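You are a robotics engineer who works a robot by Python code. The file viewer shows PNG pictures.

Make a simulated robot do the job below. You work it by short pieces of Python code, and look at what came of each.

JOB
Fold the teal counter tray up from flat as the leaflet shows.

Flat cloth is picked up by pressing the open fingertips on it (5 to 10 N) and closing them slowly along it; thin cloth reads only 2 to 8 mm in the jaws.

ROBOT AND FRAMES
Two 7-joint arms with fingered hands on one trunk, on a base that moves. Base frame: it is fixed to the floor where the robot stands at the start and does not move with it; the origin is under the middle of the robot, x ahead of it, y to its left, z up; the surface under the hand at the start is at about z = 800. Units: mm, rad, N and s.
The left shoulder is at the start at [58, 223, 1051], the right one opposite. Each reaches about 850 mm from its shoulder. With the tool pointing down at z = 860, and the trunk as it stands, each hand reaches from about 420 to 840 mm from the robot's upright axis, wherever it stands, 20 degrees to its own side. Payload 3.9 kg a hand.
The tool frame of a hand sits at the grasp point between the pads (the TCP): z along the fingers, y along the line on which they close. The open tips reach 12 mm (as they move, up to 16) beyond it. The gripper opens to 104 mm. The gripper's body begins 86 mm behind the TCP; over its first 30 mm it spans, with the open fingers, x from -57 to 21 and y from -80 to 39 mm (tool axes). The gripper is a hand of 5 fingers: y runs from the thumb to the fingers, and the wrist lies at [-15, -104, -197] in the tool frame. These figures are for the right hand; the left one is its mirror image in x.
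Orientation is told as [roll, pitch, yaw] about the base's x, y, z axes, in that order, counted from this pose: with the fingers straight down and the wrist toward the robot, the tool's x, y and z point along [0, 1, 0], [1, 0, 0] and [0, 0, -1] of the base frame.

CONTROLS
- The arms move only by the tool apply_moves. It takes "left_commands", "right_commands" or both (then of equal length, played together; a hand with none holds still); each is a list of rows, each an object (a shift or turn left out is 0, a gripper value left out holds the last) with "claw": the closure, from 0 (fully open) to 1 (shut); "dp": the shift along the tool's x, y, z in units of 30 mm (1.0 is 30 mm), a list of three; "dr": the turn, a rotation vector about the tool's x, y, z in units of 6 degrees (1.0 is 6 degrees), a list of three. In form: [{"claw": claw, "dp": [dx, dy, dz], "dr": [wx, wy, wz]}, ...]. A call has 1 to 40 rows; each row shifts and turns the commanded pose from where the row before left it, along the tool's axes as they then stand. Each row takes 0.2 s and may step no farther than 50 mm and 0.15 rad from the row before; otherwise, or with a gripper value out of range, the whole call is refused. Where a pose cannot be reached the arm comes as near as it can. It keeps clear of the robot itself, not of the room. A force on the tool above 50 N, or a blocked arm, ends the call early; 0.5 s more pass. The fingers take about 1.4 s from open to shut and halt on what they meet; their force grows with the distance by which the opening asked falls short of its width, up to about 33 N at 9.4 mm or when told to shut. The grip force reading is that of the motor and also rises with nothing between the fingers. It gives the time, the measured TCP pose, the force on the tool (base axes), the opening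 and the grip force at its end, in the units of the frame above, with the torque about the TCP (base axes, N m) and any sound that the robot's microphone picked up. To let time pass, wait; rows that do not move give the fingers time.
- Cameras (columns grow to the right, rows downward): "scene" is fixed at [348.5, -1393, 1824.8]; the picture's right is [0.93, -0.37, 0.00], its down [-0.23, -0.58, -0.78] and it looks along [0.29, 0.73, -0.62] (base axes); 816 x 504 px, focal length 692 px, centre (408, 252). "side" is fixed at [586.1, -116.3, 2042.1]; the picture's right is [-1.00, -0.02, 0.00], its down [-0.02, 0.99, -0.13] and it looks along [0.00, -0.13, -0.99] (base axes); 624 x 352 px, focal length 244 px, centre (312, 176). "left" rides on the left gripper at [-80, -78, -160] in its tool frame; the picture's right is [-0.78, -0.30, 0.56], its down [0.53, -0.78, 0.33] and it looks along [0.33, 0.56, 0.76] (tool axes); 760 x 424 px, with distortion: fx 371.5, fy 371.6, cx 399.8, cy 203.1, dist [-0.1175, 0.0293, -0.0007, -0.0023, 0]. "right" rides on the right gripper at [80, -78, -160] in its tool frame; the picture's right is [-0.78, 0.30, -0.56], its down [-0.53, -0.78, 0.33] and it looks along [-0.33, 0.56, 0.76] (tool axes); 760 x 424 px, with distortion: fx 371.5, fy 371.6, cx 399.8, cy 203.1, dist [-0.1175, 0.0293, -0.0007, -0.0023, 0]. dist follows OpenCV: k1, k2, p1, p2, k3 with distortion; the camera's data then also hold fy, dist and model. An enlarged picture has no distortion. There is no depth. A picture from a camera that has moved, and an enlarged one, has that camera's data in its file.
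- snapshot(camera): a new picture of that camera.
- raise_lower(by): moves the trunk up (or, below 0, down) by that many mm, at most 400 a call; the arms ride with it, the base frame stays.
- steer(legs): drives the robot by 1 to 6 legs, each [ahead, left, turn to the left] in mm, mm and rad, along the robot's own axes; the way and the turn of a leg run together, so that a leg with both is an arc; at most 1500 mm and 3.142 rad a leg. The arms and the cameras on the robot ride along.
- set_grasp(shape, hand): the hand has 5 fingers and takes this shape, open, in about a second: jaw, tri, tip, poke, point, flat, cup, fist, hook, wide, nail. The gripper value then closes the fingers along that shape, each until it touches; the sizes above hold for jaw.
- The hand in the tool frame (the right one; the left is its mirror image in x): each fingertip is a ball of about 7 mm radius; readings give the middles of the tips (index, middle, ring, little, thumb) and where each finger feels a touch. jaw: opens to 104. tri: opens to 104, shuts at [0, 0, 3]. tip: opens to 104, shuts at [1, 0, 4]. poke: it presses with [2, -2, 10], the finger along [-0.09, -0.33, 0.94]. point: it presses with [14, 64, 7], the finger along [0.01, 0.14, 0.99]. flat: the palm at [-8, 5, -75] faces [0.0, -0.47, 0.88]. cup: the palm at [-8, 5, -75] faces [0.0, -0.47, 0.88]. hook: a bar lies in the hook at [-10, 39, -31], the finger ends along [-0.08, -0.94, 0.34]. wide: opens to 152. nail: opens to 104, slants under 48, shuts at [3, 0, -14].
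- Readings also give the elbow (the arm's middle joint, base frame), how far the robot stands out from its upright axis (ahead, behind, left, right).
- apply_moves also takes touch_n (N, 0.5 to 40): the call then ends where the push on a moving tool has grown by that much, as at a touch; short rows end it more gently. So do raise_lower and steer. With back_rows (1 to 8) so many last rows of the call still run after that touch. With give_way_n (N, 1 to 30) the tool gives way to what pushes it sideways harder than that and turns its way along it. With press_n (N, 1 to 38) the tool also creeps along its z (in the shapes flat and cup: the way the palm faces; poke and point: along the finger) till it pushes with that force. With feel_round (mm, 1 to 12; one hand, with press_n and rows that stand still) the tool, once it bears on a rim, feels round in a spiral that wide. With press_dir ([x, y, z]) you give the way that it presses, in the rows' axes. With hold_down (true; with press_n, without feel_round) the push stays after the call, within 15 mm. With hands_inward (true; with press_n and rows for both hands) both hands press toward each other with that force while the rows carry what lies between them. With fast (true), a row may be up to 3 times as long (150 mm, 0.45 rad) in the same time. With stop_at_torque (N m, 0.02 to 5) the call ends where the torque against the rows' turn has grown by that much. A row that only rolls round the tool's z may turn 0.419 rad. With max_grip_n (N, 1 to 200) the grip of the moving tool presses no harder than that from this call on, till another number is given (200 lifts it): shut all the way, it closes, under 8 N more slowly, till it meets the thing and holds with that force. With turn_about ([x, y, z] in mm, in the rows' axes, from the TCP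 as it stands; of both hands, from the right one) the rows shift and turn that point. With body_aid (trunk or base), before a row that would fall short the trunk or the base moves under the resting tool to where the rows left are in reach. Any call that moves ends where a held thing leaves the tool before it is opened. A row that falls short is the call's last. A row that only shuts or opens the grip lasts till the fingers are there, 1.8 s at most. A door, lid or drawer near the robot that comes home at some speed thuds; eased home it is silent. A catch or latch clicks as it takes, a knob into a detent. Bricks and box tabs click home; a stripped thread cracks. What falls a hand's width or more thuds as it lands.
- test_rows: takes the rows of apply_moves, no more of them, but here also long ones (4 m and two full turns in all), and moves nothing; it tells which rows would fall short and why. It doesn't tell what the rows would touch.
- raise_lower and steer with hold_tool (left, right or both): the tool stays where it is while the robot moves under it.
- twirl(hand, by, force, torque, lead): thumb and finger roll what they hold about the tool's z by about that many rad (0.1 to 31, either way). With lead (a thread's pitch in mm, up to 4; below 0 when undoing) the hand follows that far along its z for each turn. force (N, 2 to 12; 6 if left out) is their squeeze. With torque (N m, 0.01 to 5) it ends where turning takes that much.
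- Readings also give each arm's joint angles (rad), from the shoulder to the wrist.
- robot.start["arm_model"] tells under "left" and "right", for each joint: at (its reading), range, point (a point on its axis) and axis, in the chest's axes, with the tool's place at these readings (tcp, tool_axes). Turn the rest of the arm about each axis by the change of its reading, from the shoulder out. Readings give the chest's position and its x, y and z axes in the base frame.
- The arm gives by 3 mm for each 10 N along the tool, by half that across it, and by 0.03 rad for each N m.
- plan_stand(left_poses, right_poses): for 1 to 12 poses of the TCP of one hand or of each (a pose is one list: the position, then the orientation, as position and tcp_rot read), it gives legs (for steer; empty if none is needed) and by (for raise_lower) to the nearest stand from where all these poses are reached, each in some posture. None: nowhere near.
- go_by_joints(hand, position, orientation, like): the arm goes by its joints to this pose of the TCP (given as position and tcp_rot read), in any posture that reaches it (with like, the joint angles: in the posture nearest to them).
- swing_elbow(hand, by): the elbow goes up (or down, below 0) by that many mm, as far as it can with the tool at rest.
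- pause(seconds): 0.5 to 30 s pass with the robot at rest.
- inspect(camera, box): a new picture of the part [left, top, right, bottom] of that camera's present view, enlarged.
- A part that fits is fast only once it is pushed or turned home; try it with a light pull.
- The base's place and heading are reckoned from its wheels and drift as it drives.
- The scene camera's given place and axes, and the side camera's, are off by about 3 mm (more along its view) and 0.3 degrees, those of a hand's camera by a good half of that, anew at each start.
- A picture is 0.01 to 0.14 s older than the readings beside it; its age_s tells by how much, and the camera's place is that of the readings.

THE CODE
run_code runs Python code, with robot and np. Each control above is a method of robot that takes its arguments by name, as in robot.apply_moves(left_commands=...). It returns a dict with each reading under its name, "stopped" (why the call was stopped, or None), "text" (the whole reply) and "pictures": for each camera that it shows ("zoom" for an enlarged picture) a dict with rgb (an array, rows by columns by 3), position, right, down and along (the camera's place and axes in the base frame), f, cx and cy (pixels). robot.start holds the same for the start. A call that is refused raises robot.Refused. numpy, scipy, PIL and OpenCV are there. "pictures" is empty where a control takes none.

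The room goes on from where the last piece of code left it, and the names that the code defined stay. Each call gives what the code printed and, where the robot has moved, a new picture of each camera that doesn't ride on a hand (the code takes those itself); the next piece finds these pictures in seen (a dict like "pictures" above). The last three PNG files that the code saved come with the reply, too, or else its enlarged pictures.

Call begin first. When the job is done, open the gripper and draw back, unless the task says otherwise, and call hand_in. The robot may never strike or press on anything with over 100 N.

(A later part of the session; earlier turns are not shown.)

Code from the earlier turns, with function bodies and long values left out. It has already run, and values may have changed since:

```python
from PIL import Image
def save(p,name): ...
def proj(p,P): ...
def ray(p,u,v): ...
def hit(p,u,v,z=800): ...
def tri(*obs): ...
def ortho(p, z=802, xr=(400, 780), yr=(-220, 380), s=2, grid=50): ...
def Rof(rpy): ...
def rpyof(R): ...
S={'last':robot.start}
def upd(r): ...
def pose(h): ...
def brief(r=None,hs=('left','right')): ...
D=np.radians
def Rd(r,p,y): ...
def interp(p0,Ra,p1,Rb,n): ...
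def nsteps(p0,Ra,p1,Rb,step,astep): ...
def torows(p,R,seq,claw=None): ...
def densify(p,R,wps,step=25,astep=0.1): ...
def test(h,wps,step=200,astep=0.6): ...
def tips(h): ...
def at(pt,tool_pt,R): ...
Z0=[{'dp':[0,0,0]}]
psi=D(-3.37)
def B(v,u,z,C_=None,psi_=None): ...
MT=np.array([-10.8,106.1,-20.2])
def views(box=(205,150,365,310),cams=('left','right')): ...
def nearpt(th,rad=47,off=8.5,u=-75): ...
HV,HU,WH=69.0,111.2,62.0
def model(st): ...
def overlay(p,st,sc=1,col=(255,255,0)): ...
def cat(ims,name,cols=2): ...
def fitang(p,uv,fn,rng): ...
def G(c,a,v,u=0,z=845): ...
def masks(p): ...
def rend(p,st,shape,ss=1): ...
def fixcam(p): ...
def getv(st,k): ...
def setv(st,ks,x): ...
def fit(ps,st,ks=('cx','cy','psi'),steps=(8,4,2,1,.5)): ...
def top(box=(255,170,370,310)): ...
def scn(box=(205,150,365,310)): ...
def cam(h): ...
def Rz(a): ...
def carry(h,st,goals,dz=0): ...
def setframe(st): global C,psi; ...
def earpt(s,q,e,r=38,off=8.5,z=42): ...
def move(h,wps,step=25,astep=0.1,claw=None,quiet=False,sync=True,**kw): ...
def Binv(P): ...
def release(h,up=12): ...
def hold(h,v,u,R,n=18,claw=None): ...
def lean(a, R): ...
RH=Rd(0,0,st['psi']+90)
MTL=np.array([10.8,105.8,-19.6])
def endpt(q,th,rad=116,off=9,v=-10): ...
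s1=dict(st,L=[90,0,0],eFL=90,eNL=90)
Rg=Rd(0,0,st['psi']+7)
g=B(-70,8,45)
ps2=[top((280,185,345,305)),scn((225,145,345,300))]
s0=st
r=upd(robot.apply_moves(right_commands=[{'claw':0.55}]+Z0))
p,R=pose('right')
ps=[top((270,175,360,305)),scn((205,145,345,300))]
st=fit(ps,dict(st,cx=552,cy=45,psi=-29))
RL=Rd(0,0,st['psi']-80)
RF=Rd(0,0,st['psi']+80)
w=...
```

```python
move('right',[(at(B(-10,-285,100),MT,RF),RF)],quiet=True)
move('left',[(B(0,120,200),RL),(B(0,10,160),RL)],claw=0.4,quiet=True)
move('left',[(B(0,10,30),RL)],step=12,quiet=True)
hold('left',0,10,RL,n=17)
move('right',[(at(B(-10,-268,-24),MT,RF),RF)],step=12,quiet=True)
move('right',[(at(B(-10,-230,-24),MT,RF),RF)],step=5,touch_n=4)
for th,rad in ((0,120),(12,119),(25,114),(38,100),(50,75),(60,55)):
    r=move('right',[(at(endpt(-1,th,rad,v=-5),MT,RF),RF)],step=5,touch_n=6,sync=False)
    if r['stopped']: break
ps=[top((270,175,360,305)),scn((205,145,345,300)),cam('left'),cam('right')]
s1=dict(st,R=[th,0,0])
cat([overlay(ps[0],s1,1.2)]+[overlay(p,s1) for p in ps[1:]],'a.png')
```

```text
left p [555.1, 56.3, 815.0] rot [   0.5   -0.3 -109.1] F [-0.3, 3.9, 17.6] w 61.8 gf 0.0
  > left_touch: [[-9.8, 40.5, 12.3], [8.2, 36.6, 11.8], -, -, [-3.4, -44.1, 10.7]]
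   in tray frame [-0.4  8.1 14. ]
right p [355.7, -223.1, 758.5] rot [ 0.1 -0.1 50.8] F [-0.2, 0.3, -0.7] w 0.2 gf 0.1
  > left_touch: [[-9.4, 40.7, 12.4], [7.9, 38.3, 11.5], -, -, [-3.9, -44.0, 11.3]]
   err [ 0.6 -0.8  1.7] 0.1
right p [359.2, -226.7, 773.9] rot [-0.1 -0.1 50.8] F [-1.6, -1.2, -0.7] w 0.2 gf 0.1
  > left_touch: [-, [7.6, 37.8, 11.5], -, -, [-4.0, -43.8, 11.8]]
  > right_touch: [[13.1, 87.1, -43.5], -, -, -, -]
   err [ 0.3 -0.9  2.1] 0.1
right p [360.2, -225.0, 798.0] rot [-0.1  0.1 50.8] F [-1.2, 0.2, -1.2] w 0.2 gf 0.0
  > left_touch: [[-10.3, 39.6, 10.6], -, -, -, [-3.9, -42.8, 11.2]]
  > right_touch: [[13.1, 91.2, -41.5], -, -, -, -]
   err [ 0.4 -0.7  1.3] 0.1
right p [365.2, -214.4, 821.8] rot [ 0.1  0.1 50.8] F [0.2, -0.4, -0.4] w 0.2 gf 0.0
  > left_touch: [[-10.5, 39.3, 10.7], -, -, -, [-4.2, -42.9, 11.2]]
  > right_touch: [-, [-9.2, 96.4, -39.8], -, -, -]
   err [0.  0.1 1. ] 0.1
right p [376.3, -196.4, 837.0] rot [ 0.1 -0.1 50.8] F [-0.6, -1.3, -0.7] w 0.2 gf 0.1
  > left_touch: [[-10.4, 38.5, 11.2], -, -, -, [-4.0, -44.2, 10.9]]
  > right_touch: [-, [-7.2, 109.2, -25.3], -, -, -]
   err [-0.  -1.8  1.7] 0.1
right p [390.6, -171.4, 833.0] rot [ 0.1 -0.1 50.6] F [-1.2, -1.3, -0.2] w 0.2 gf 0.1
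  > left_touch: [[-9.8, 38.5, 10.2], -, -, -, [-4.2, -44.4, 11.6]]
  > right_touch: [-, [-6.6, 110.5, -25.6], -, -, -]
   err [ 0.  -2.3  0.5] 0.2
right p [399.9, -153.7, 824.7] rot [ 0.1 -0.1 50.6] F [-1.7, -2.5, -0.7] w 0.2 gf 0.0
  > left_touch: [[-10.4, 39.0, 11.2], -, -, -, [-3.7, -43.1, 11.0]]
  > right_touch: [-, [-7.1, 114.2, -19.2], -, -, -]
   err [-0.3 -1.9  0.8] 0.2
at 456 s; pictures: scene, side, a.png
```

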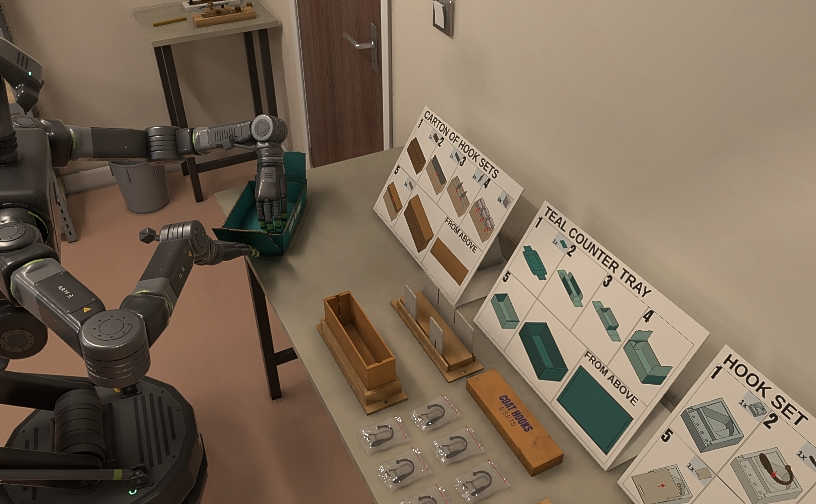

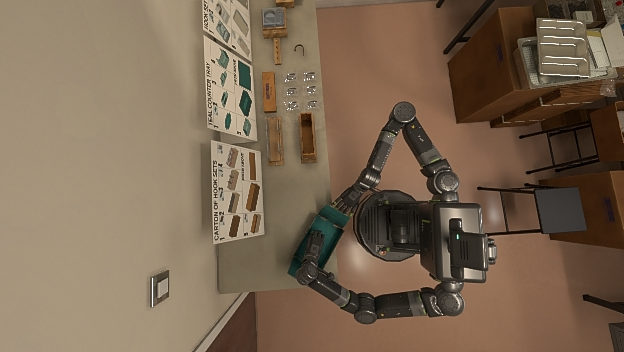

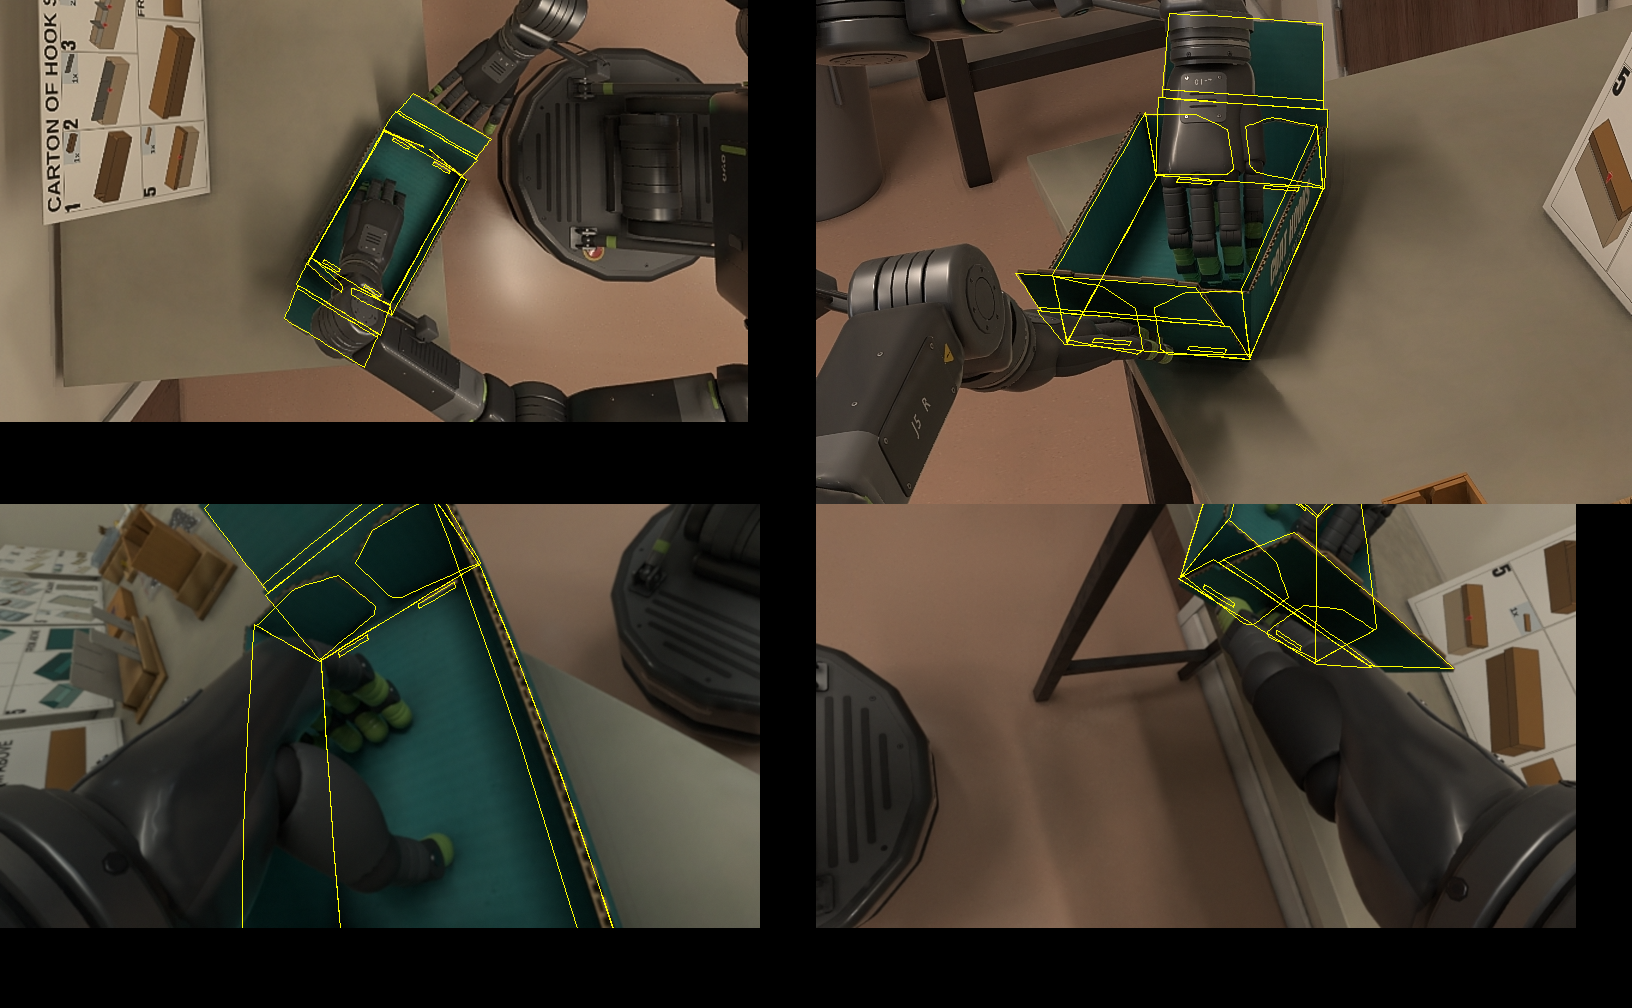

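```python
for th,rad in ((70,52),(80,52),(86,52),(91,52)):
    r=move('right',[(at(endpt(-1,th,rad,v=-5),MT,RF),RF)],step=2,touch_n=4,sync=False,quiet=True)
    print(Binv(tips('right'))[1],r['right_ft_force'])
    if r['stopped']: break
pa=cam('left'); pb=scn((215,190,305,270))
move('right',[(at(endpt(-1,th,52,v=-5),MT,RF),RF) for th in (75,60)]+[(at(B(-5,-200,38),MT,RF),RF),(at(B(-5,-260,70),MT,RF),RF),(at(B(-5,-260,190),MT,RF),RF)],step=10,quiet=True)
release('left')
move('left',[(B(0,10,160),RL),([560,330,1020],Rd(0,0,-80))],quiet=True)
upd(robot.set_grasp(shape='jaw',hand='right'))
st=dict(st,R=[60,0,0])
ps=[top((270,175,360,305)),scn((205,145,345,300))]
st=fit(ps,st,('cx','cy','psi','R0','L0')); setframe(st)
cat([Image.fromarray(pa['rgb']),Image.fromarray(pb['rgb'])],'a.png')
Rg=Rd(0,0,st['psi']+7)
g=B(-70.5,8,45)
print(test('right',[(g+[0,0,130],Rg),(g,Rg)]).split('\n')[0])
```

```text
[  -2.4 -139.3   45.9] [-0.9, -2.5, 0.3]
[  -2.8 -130.9   47.7] [-0.3, -1.6, -0.1]
[  -3.  -123.4   52. ] [-1.3, -1.9, -0.8]
right p [411.1, -132.5, 832.9] rot [ 0.2  0.1 50.6] F [-1.4, -1.6, -0.9] w 0.2 gf 0.1
STOPPED stopped in row 3 (right hand): the force on the tool changed by as much as was asked; the commanded pose now lies on the row's line, as far along as the tool got
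  > left_touch: [[-10.5, 39.3, 11.2], -, -, -, [-3.2, -44.1, 10.9]]
  > right_touch: [-, [-7.3, 113.8, -19.4], -, -, -]
   err [-2.4 -4.4 -0. ] 0.2
[  -4.3 -124.1   52. ] [-1.4, -1.6, -0.9]
fit {'cx': 551.5, 'cy': 49.0, 'psi': -29.2, 'R0': 59.2, 'L0': 61.0} 0.0287
every row is in reach
at 476 s; pictures: scene, side, a.png
```

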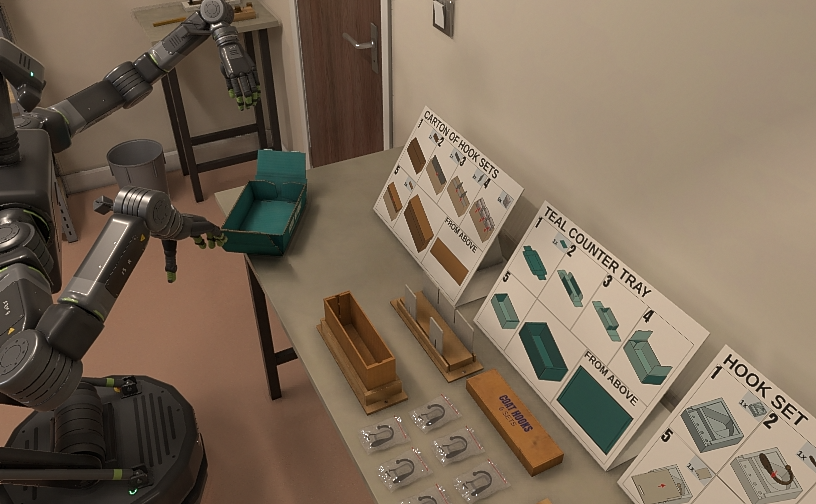

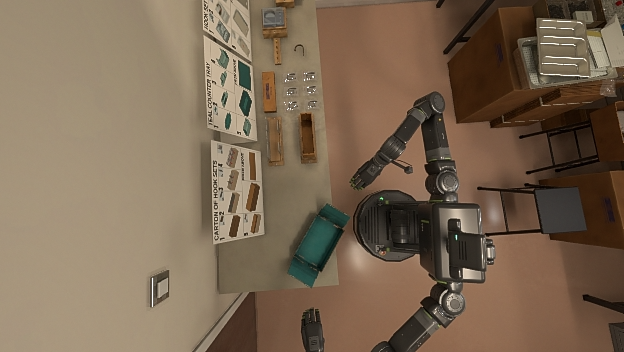

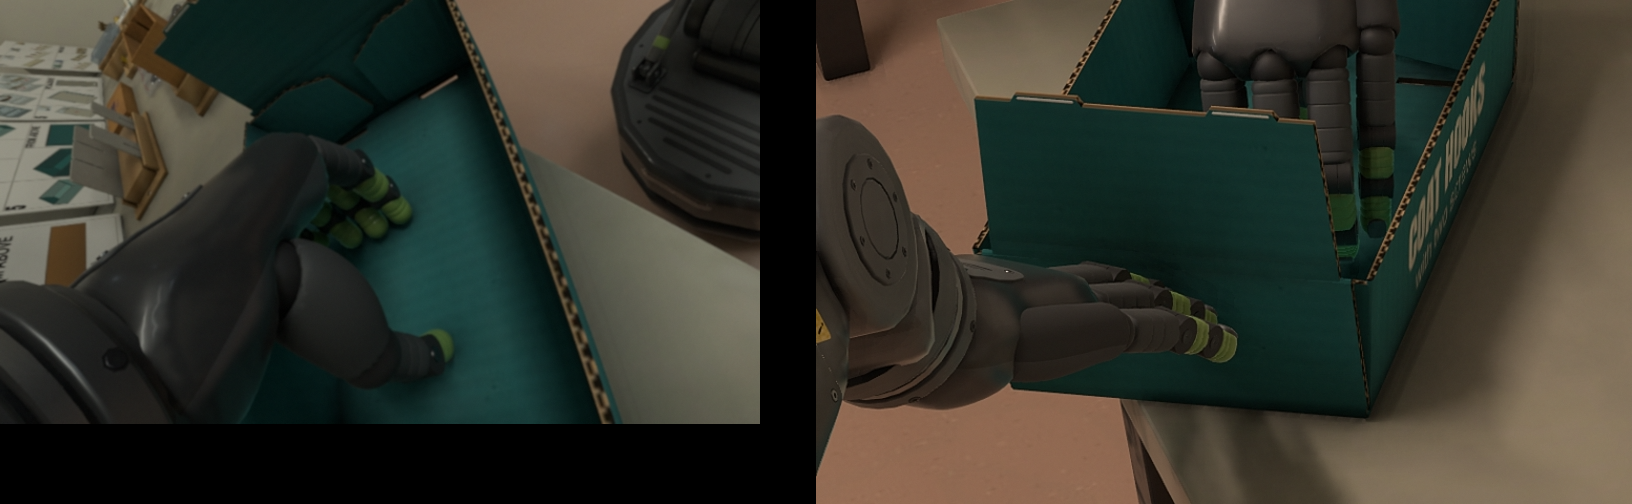

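```python
move('right',[(B(-70,-120,190),Rd(0,0,10)),(g+[0,0,110],Rg),(g+[0,0,50],Rg)],claw=0.5,quiet=True)
move('right',[(g,Rg)],step=8,quiet=True)
r=upd(robot.apply_moves(right_commands=[{'claw':1.0}]+Z0*2,max_grip_n=8)); brief(r,('right',))
w=carry('right',st,[(565,35,-18),(574,20,-6)],dz=1)
move('right',w,step=8,astep=0.05)
r=upd(robot.apply_moves(right_commands=[{'claw':0.55}]+Z0))
p,R=pose('right')
move('right',[(p+[0,0,150],R),([540,-230,1000],Rd(0,0,80))],quiet=True)
ps=[top((280,185,345,295)),scn((215,145,345,300)),cam('right')]
st=fit(ps[:2],dict(st,cx=574,cy=20,psi=-6)); setframe(st)
cat([overlay(ps[0],st,1.2),overlay(ps[2],st)],'a.png')
# fingertip places of the jaw at several openings
JT={}
for c in (0,0.2,0.4,0.5,0.6,0.7,0.8,0.9,1.0):
    r=upd(robot.apply_moves(right_commands=[{'claw':c}]+Z0*2)); JT[c]=np.array(r['right_fingertips']); print(c,r['right_grip_width'],r['right_fingertips'])
r=upd(robot.apply_moves(right_commands=[{'claw':0}]+Z0))
```

```text
right p [493.6, 90.3, 846.5] rot [  0.2  -0.2 -22. ] F [0.2, 0.2, -0.3] w 0.0 gf 7.8
  > right_touch: [[7.0, 1.0, 4.0], [-9.6, -2.0, 3.4], [-27.4, -4.5, 1.1], -, [-1.2, -2.7, 2.8]]
right p [503.4, 34.2, 847.4] rot [ 0.  -0.2  0.8] F [-0.9, -1.1, -0.5] w 0.0 gf 7.5
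  > right_touch: [[7.2, 2.1, 3.7], [-10.0, -2.0, 4.8], [-26.4, -5.7, 0.8], -, [-0.5, -2.8, 2.6]]
   err [-1.1 -1.  -0.1] 0.5
fit {'cx': 577.0, 'cy': 12.0, 'psi': -9.8} 0.0752
0 96.8 [[6.5, 54.9, 4.8], [-11.2, 59.8, 4.1], [-27.3, 60.2, 0.4], [-42.5, 56.4, -19.0], [-0.2, -58.9, 1.9]]
0.2 81.1 [[7.2, 48.5, 3.9], [-10.4, 48.8, 4.1], [-27.3, 50.7, 1.3], [-41.4, 45.3, -14.0], [0.1, -48.4, 2.4]]
0.4 61.8 [[5.8, 37.6, 4.1], [-11.1, 38.8, 3.5], [-26.5, 38.8, 1.0], [-41.6, 40.1, -12.5], [0.3, -38.8, 3.3]]
0.5 51.7 [[5.8, 32.8, 4.1], [-11.2, 33.4, 4.3], [-27.4, 34.1, 1.3], [-41.8, 36.0, -12.3], [0.1, -34.5, 3.2]]
0.6 41.0 [[6.5, 28.0, 4.4], [-11.2, 27.6, 3.9], [-27.2, 28.6, 1.0], [-41.8, 30.9, -11.7], [-0.4, -29.2, 3.0]]
0.7 31.5 [[6.1, 21.9, 4.8], [-10.6, 22.7, 4.6], [-27.1, 24.4, 0.5], [-41.6, 25.3, -12.1], [-0.4, -22.9, 2.9]]
0.8 20.7 [[6.4, 17.2, 4.8], [-11.3, 16.1, 2.9], [-26.5, 17.4, 1.3], [-42.8, 20.4, -12.2], [0.2, -17.9, 3.3]]
0.9 9.0 [[5.8, 11.9, 4.0], [-11.0, 13.4, 3.7], [-27.6, 13.5, 0.9], [-43.5, 14.6, -11.7], [-0.8, -13.6, 2.8]]
1.0 0.0 [[5.6, 1.4, 4.7], [-11.3, 2.3, 2.8], [-26.9, 3.8, 0.9], [-43.2, 5.7, -12.0], [-1.5, -5.4, 3.1]]
at 516 s; pictures: scene, side, a.png
```

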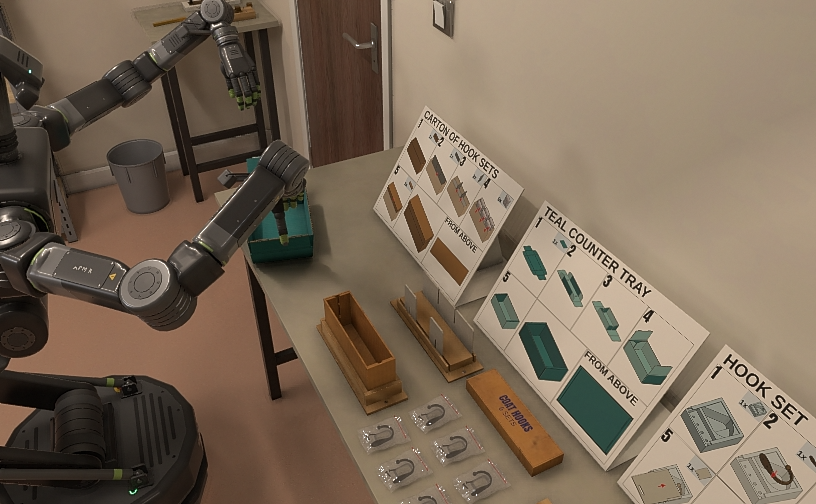

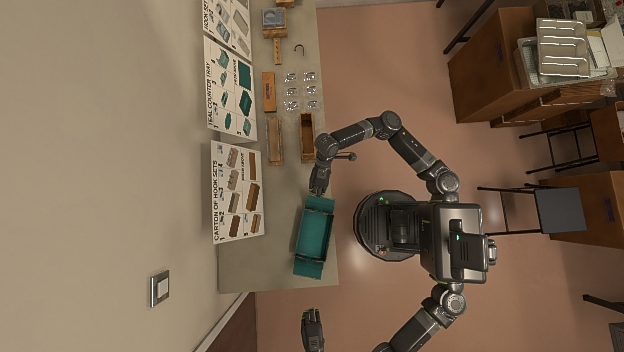

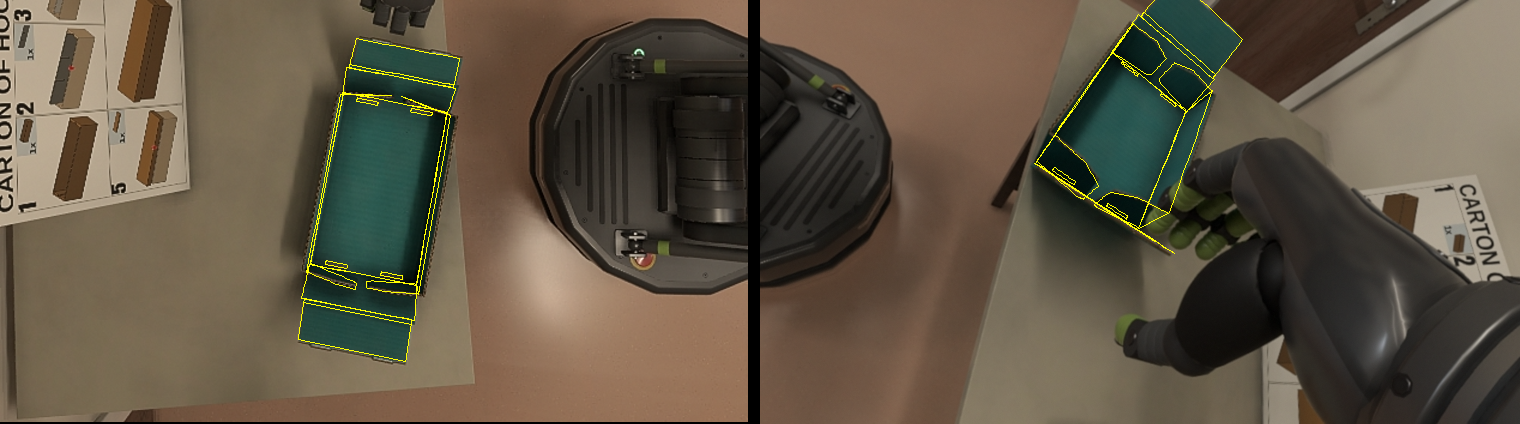

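```python
RL=Rd(0,0,st['psi']-90); RH=Rd(0,0,st['psi']+90)
def hh(c): return 59.5-53*c
def rp(q,w,z,c,v=-11): # TCP place for finger tips at (w inward of the end hinge, z)
    return B(v,q*(HU-(w-hh(c))),z+4)
def arc(phi,r=44,off=9):
    t=D(phi); hw=7*min(phi,90)/90*0.8; hz=63+7*max(0,1-phi/90)
    return hw+r*np.sin(t)-off*np.cos(t), hz+r*np.cos(t)+off*np.sin(t)
print([np.round(arc(p)) for p in (0,30,60,90,120,150,180)])
print(test('right',[(rp(-1,-100,170,0.1),RH),(rp(-1,-100,105,0.1),RH),(rp(-1,-10,110,0.1),RH),(rp(-1,50,70,0.6),RH),(rp(-1,15,22,0.95),RH)]).split('\n')[0])
move('right',[(rp(-1,-100,170,0.1),RH)],claw=0.1,quiet=True)
move('left',[(B(-10,130,200),RL),(B(-10,38,160),RL)],claw=0.5,quiet=True)
move('left',[(B(-10,38,30),RL)],step=12,quiet=True)
hold('left',-10,38,RL,n=20)
ps=[top((280,185,345,295)),scn((215,145,345,300))]
st=fit(ps,st); setframe(st)
move('right',[(rp(-1,-100,100,0.1),RH)],step=12,quiet=True)
r=move('right',[(rp(-1,-60,100,0.1),RH),(rp(-1,-30,108,0.1),RH),(rp(-1,-12,110,0.1),RH)],step=4,touch_n=6)
ps=[scn((235,190,335,280)),cam('left'),cam('right')]
s1=dict(st,R=[90,0,0],eNR=90,eFR=90)
cat([overlay(p,s1) for p in ps[1:]]+[overlay(ps[0],s1)],'a.png')
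```

```text
[array([ -9., 114.]), array([ 16., 110.]), array([37., 95.]), array([50., 72.]), array([48., 49.]), array([35., 29.]), array([15., 19.])]
every row is in reach
left p [573.2, 51.0, 814.7] rot [  0.2  -0.1 -99.7] F [-0.2, 2.3, 19.5] w 52.9 gf 0.2
  > left_touch: [[-10.2, 34.8, 12.5], [7.5, 32.1, 12.4], -, -, [-5.0, -39.7, 11.3]]
   in tray frame [-10.4  37.8  13.7]
fit {'cx': 577.0, 'cy': 12.0, 'psi': -9.8} 0.1218
right p [535.5, -159.0, 914.8] rot [-0.2  0.2 80.1] F [-0.2, -0.8, 0.2] w 93.7 gf 0.1
  > left_touch: [[-11.2, 32.8, 11.7], [8.0, 32.7, 11.8], -, -, [-4.3, -37.9, 11.4]]
  > right_touch: [-, [-11.1, 70.4, -10.7], -, -, -]
   err [-0.5  1.9 -0.2] 0.3
at 537 s; pictures: scene, side, a.png
```

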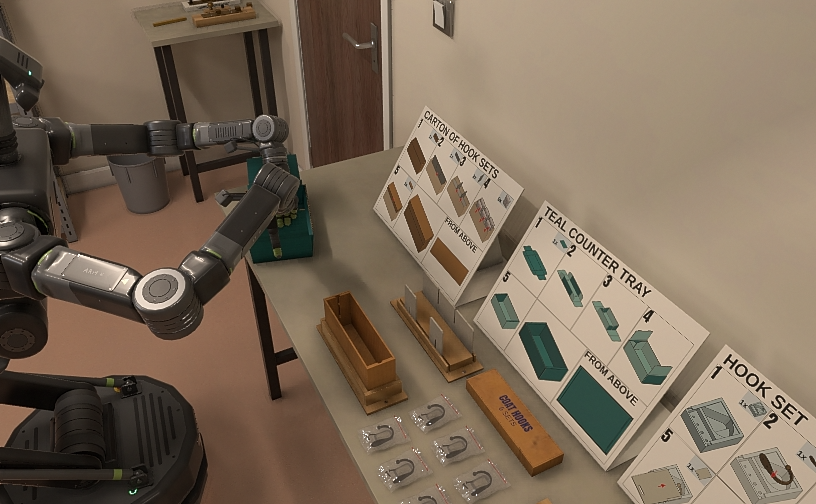

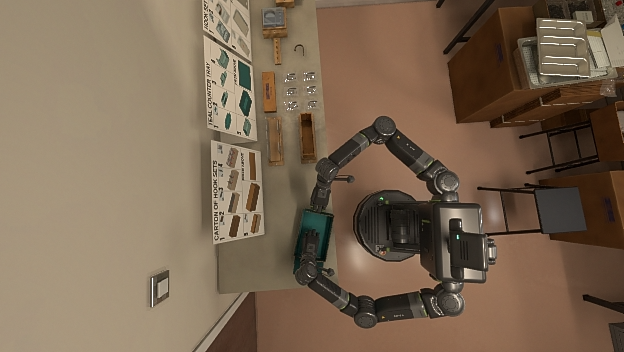

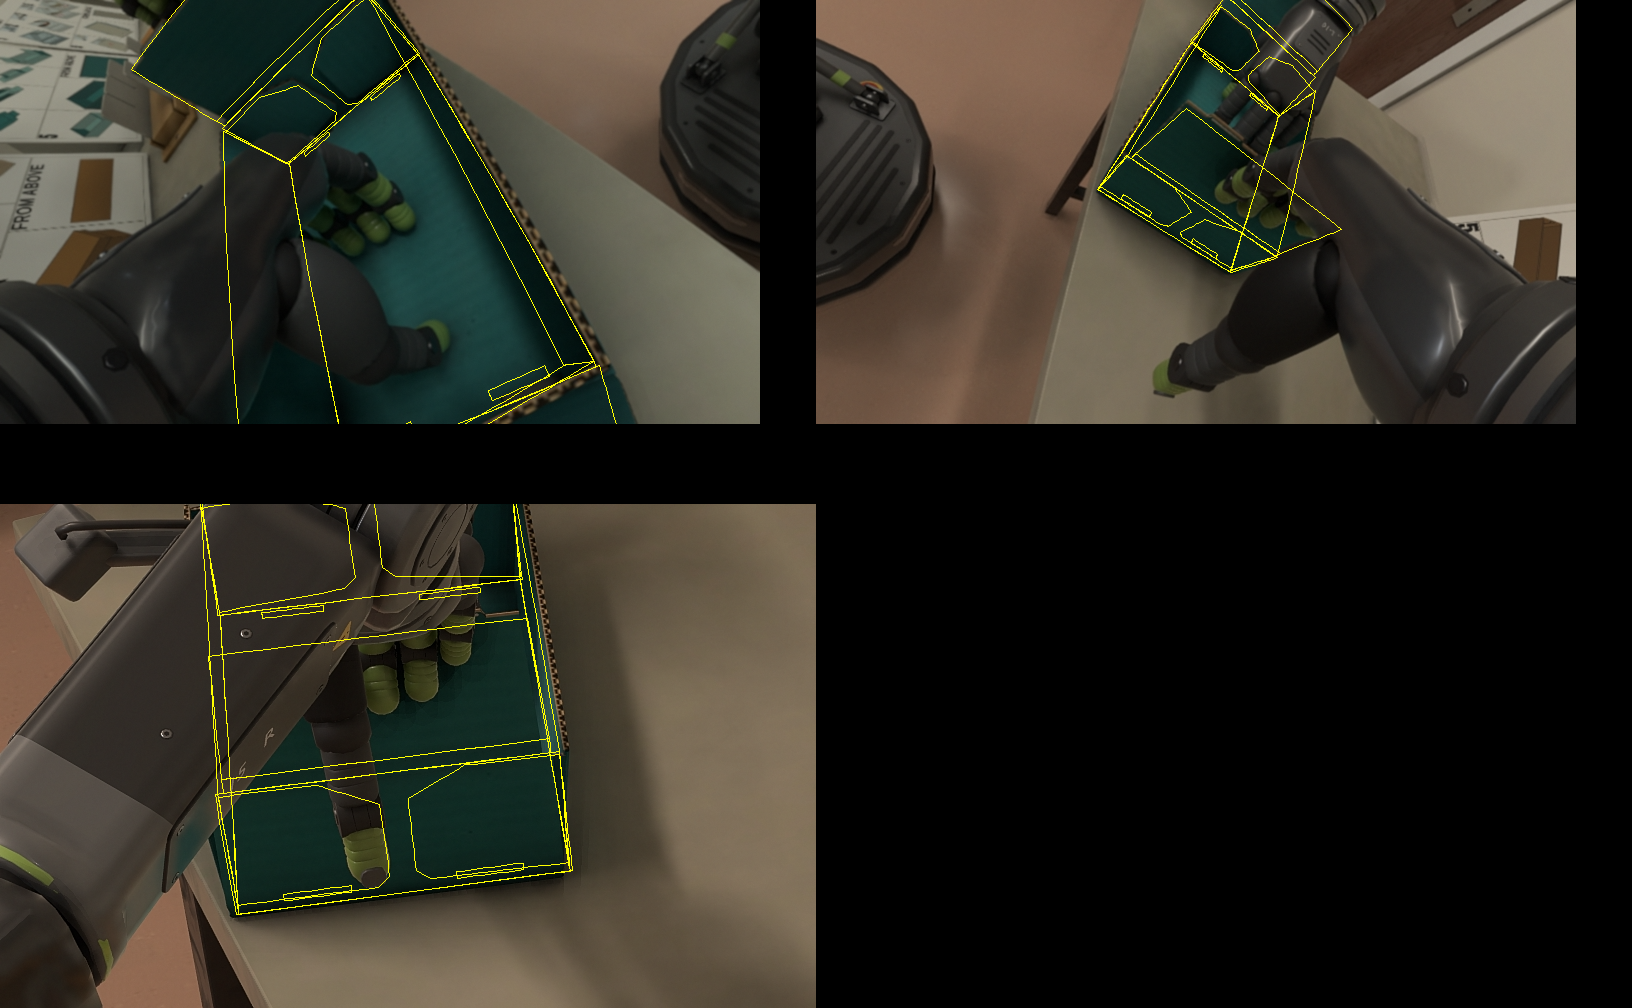

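```python
def rollto(h,q,Rh,lst,**kw):
    for (w,z,c) in lst:
        r=move(h,[(rp(q,w,z,c),Rh,c)],step=3,sync=False,quiet=True,**kw)
        T=Binv(tips(h)); 
        print('w,z',w,z,'| mid',round(HU-q*T[1,1],1),T[1,2],'thumb',round(HU-q*T[4,1],1),T[4,2],'F',(Rz(-np.degrees(psi))@r[h+'_ft_force']).round(1),'gf',r[h+'_finger_force'],[l for l in r['text'].split('\n') if l.startswith(h+'_touch') or 'click' in l.lower() or 'sound' in l.lower()])
        if r['stopped']: return False
    return True
rollto('right',-1,RH,[(3,108,0.1),(17,104,0.1),(30,96,0.2),(41,85,0.3),(47,73,0.4)],touch_n=7,max_grip_n=20)
ps=[scn((235,190,335,280)),cam('left'),cam('right'),top((285,195,345,250))]
s1=dict(st,R=[90,45,45],eNR=90,eFR=90)
cat([Image.fromarray(p['rgb']) for p in ps[1:3]]+[Image.fromarray(ps[0]['rgb']),Image.fromarray(ps[3]['rgb'])],'a.png')
```

```text
w,z 3 108 | mid 1.7 107.5 thumb -106.3 109.5 F [ 0.6 -1.9  0. ] gf 0.1 ['right_touch: [-, [-11.2, 69.6, -8.5], -, -, -]']
w,z 17 104 | mid 15.5 103.0 thumb -92.7 104.5 F [ 1.8 -2.9  0.9] gf 0.1 ['right_touch: [[8.5, 57.5, 9.9], [-9.4, 60.1, 7.3], -, -, -]']
w,z 30 96 | mid 31.0 97.1 thumb -69.2 98.0 F [-0.5 -1.9  1.3] gf 0.1 ['right_touch: [[9.8, 54.2, 10.3], -, -, -, -]']
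w,z 41 85 | mid 41.6 85.6 thumb -47.2 87.1 F [ 0.1 -1.7  2.5] gf 0.1 ['right_touch: [[9.6, 46.3, 11.1], -, -, -, -]']
w,z 47 73 | mid 47.0 73.6 thumb -30.3 75.0 F [-0.2 -0.3  1.2] gf 0.1 ['right_touch: [[9.8, 40.1, 11.8], [-8.1, 38.0, 12.8], -, -, -]']
at 546 s; pictures: scene, side, a.png
```

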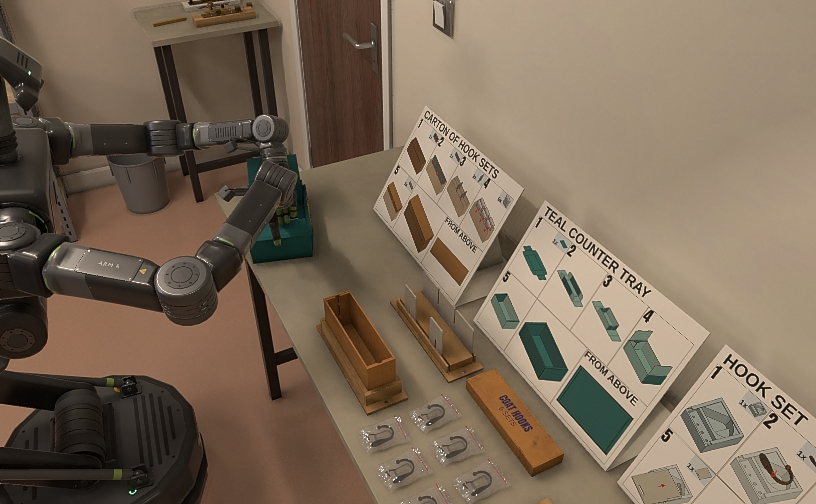

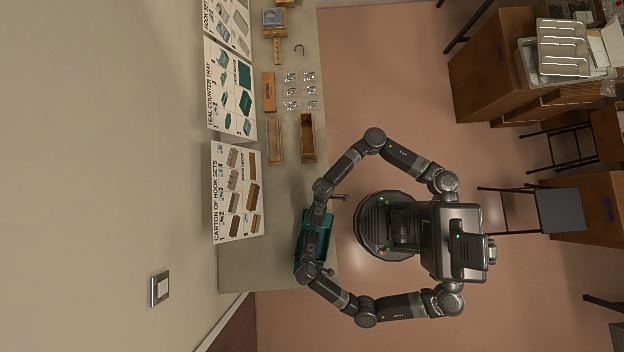

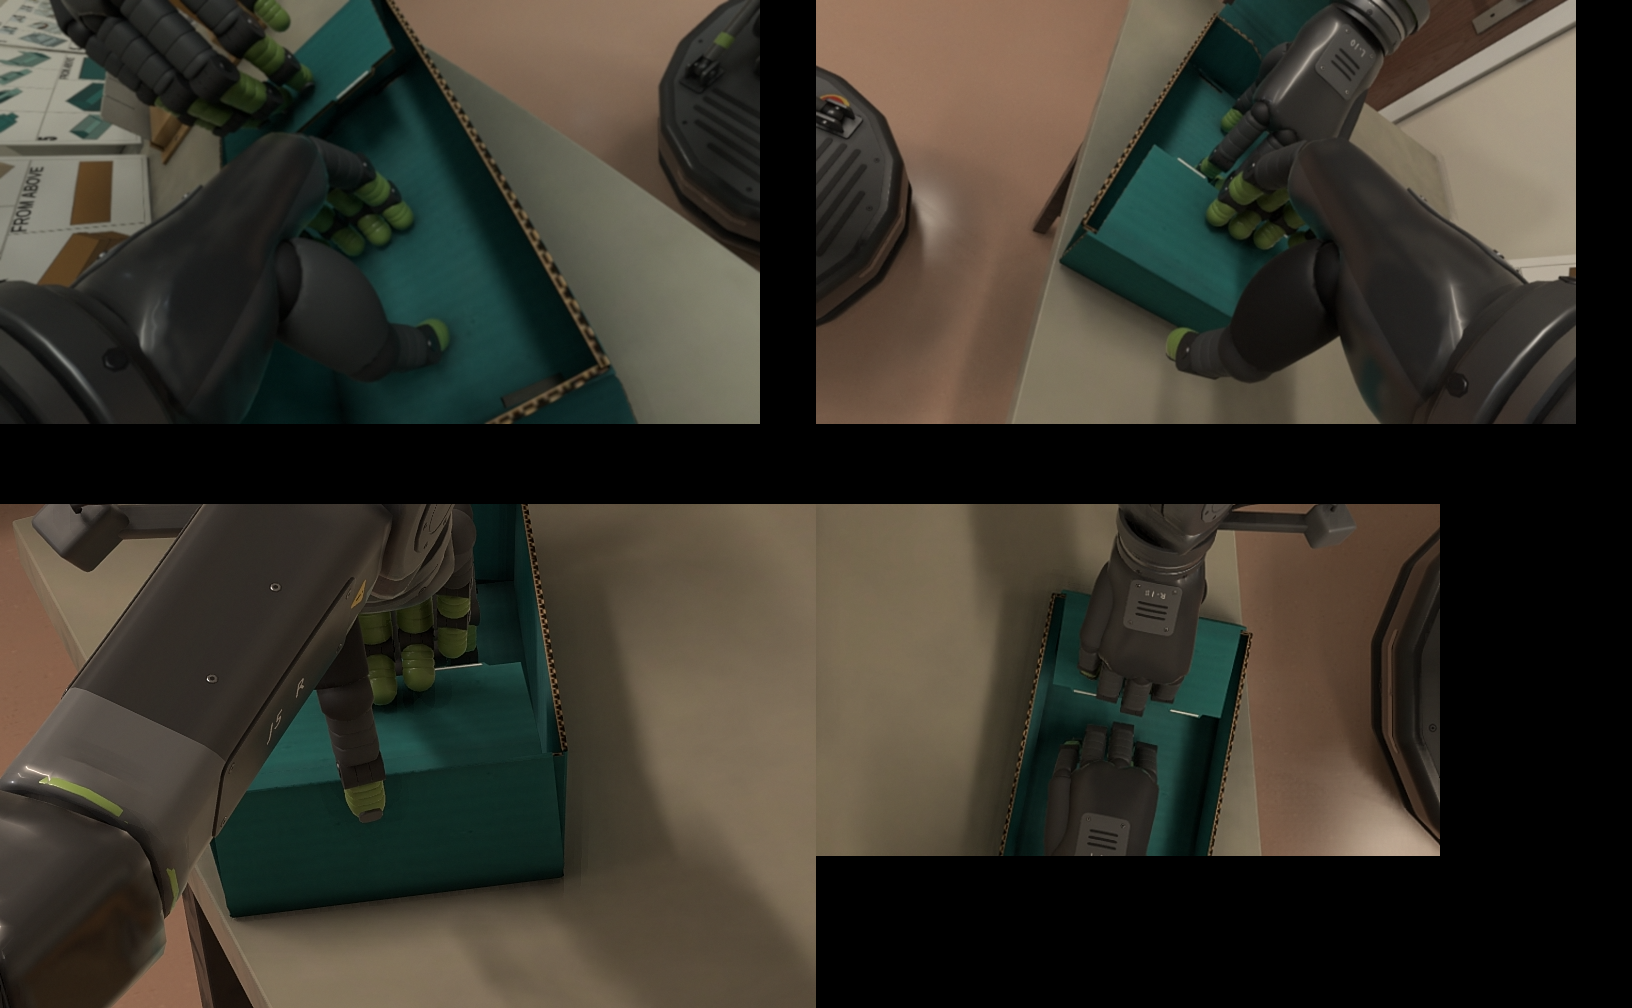

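```python
rollto('right',-1,RH,[(49,64,0.55),(48,53,0.58),(44,43,0.62),(37,33,0.69)],touch_n=8,max_grip_n=20)
ps=[scn((235,190,335,280)),cam('left'),cam('right'),top((285,195,345,250))]
cat([Image.fromarray(p['rgb']) for p in ps[1:3]]+[Image.fromarray(ps[0]['rgb']),Image.fromarray(ps[3]['rgb'])],'a.png')
```

```text
w,z 49 64 | mid 48.9 65.6 thumb -13.4 66.2 F [0.3 0.6 1.7] gf 0.0 ['right_touch: [-, [-7.7, 27.6, 11.1], -, -, -]']
w,z 48 53 | mid 48.5 53.5 thumb -11.1 54.8 F [-0.2 -0.7  3.2] gf 0.2 ['right_touch: [-, [-8.5, 27.3, 12.0], -, -, -]']
w,z 44 43 | mid 40.2 43.5 thumb -9.3 44.3 F [-0.  -1.6  4.2] gf 1.9 ['right_touch: [[5.7, 20.4, 8.7], [-10.9, 24.4, 12.3], -, -, [-0.4, -19.7, 2.6]]']
w,z 37 33 | mid 32.9 36.3 thumb -9.2 36.2 F [ 0.4 -2.2  3.6] gf 2.9 ['right_touch: [[6.1, 15.0, 7.0], [-10.7, 14.8, 7.3], -, -, [0.2, -14.5, 3.3]]']
at 552 s; pictures: scene, side, a.png
```

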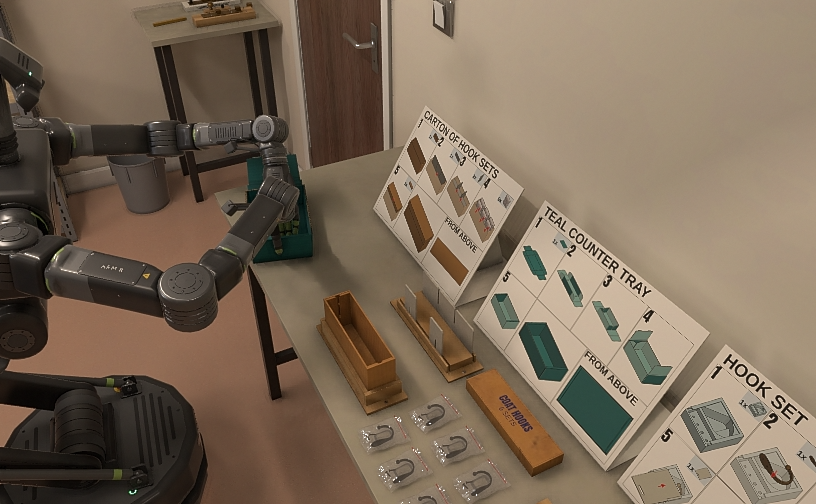

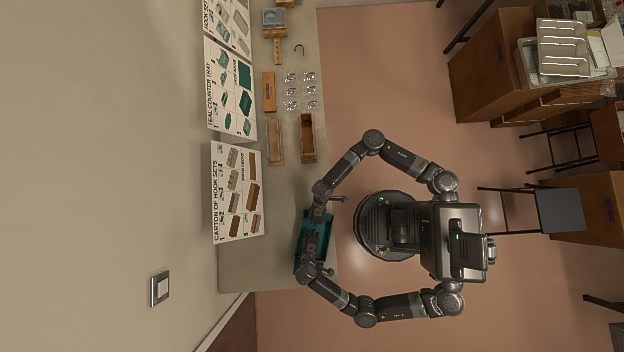

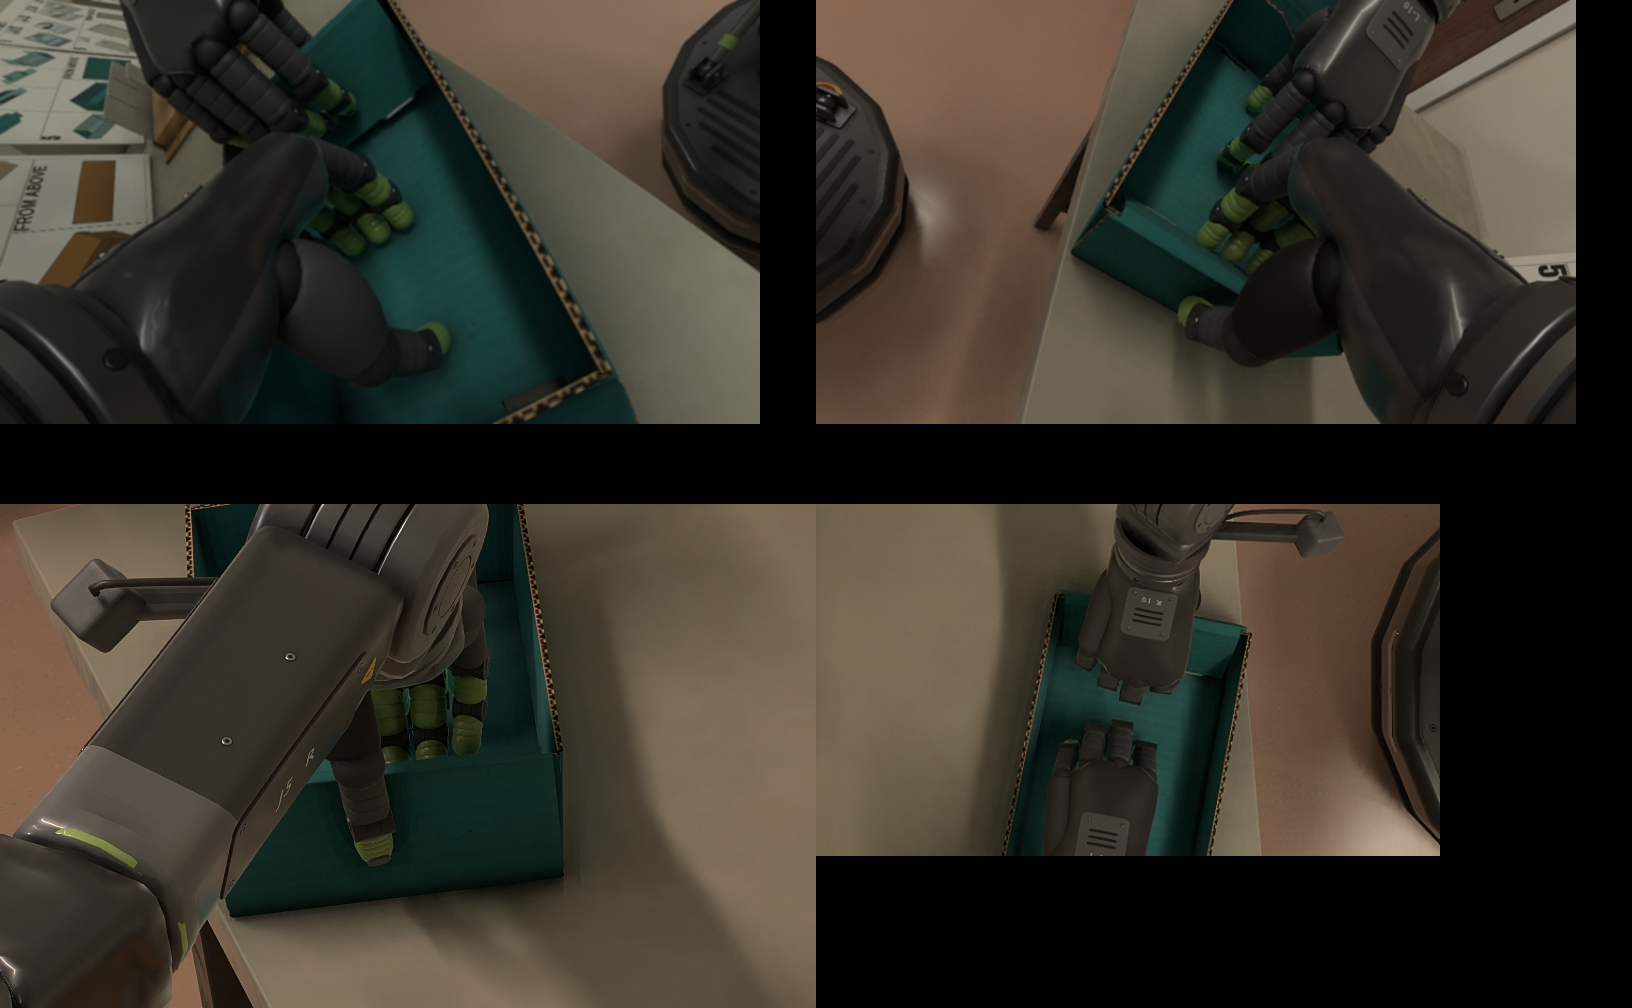

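```python
rollto('right',-1,RH,[(29,28,0.77),(23,26,0.83),(17,25,0.89)],touch_n=8,max_grip_n=20)
print(S['last']['text'])
ps=[cam('left'),cam('right')]
z=robot.inspect(camera='left',box=[300,0,480,170])['pictures']['zoom']
cat([Image.fromarray(p['rgb']) for p in ps+[z]],'a.png')
```

```text
w,z 29 28 | mid 25.5 31.6 thumb -8.5 32.6 F [-0.9 -2.4  5.7] gf 3.9 ['right_touch: [[5.8, 10.5, 5.1], [-10.8, 10.5, 4.8], [-27.3, 9.9, 2.1], -, [-0.3, -10.8, 1.8]]']
w,z 23 26 | mid 23.6 29.9 thumb -9.0 31.9 F [-0.9 -0.8  5.1] gf 16.2 ['right_touch: [[7.7, 11.5, 4.3], [-11.3, 10.9, 3.5], [-27.8, 9.6, 2.4], -, [0.1, -11.4, 1.5]]']
w,z 17 25 | mid 23.1 30.1 thumb -8.5 31.5 F [0.5 3.  6.9] gf 20.3 ['right_touch: [[6.7, 11.4, 5.4], [-10.8, 11.2, 4.9], [-26.6, 9.9, 3.0], -, [0.4, -10.4, 1.6]]']
t: 554.7
left_position: [574.1, 49.4, 814.6]
left_tcp_rot: [0.005, 0.001, -1.742]
left_ft_force: [-0.3, -1.2, 20.0]
left_still pressing with: 20
left_ft_torque: [0.31, -0.01, -0.05]
left_grip_width: 51.6
left_finger_force: 0.0
left_shape: jaw
left_fingertips: [[-5.8, 33.2, 3.3], [11.2, 33.5, 3.8], [28.1, 34.1, 0.6], [42.2, 35.2, -12.3], [-0.8, -34.1, 3.7]]
left_touch: [[-10.0, 35.0, 11.8], [8.3, 32.1, 11.6], -, -, [-2.6, -38.3, 11.1]]
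left_joint angles: [1.386, 0.33, -1.007, 1.126, 1.635, -1.485, -1.061]
left_elbow: [358.2, 315.6, 952.3]
right_position: [547.3, -88.8, 834.2]
right_tcp_rot: [-0.007, -0.003, 1.399]
right_ft_force: [1.0, 2.9, 6.9]
right_ft_torque: [0.12, -0.04, 0.1]
right_grip_width: 20.0
right_finger_force: 20.3
right_shape: jaw
right_fingertips: [[5.9, 14.6, 2.6], [-11.0, 16.3, 3.2], [-26.9, 14.7, 0.2], [-41.3, 13.8, -11.7], [0.2, -15.3, 1.7]]
right_touch: [[6.7, 11.4, 5.4], [-10.8, 11.2, 4.9], [-26.6, 9.9, 3.0], -, [0.4, -10.4, 1.6]]
right_joint angles: [1.545, 0.644, -1.342, 1.503, 1.772, -1.124, -0.634]
right_elbow: [326.9, -402.3, 1005.8]
right joints allow a turn about the tool's z of: [3.491, -2.269]
trunk travel left (down, up): [-176.0, 215.0]
robot x, y, heading: [0.9, -1.1, -0.003]
stands out: [660.0, 424.0, 394.0, 479.0]
chest position: [17.7, 0.2, 1058.1]
chest axes: [[0.9863, 0.0004, -0.1651], [-0.0003, 1.0, 0.0004], [0.1651, -0.0004, 0.9863]]
at 555 s; pictures: scene, side, a.png
```

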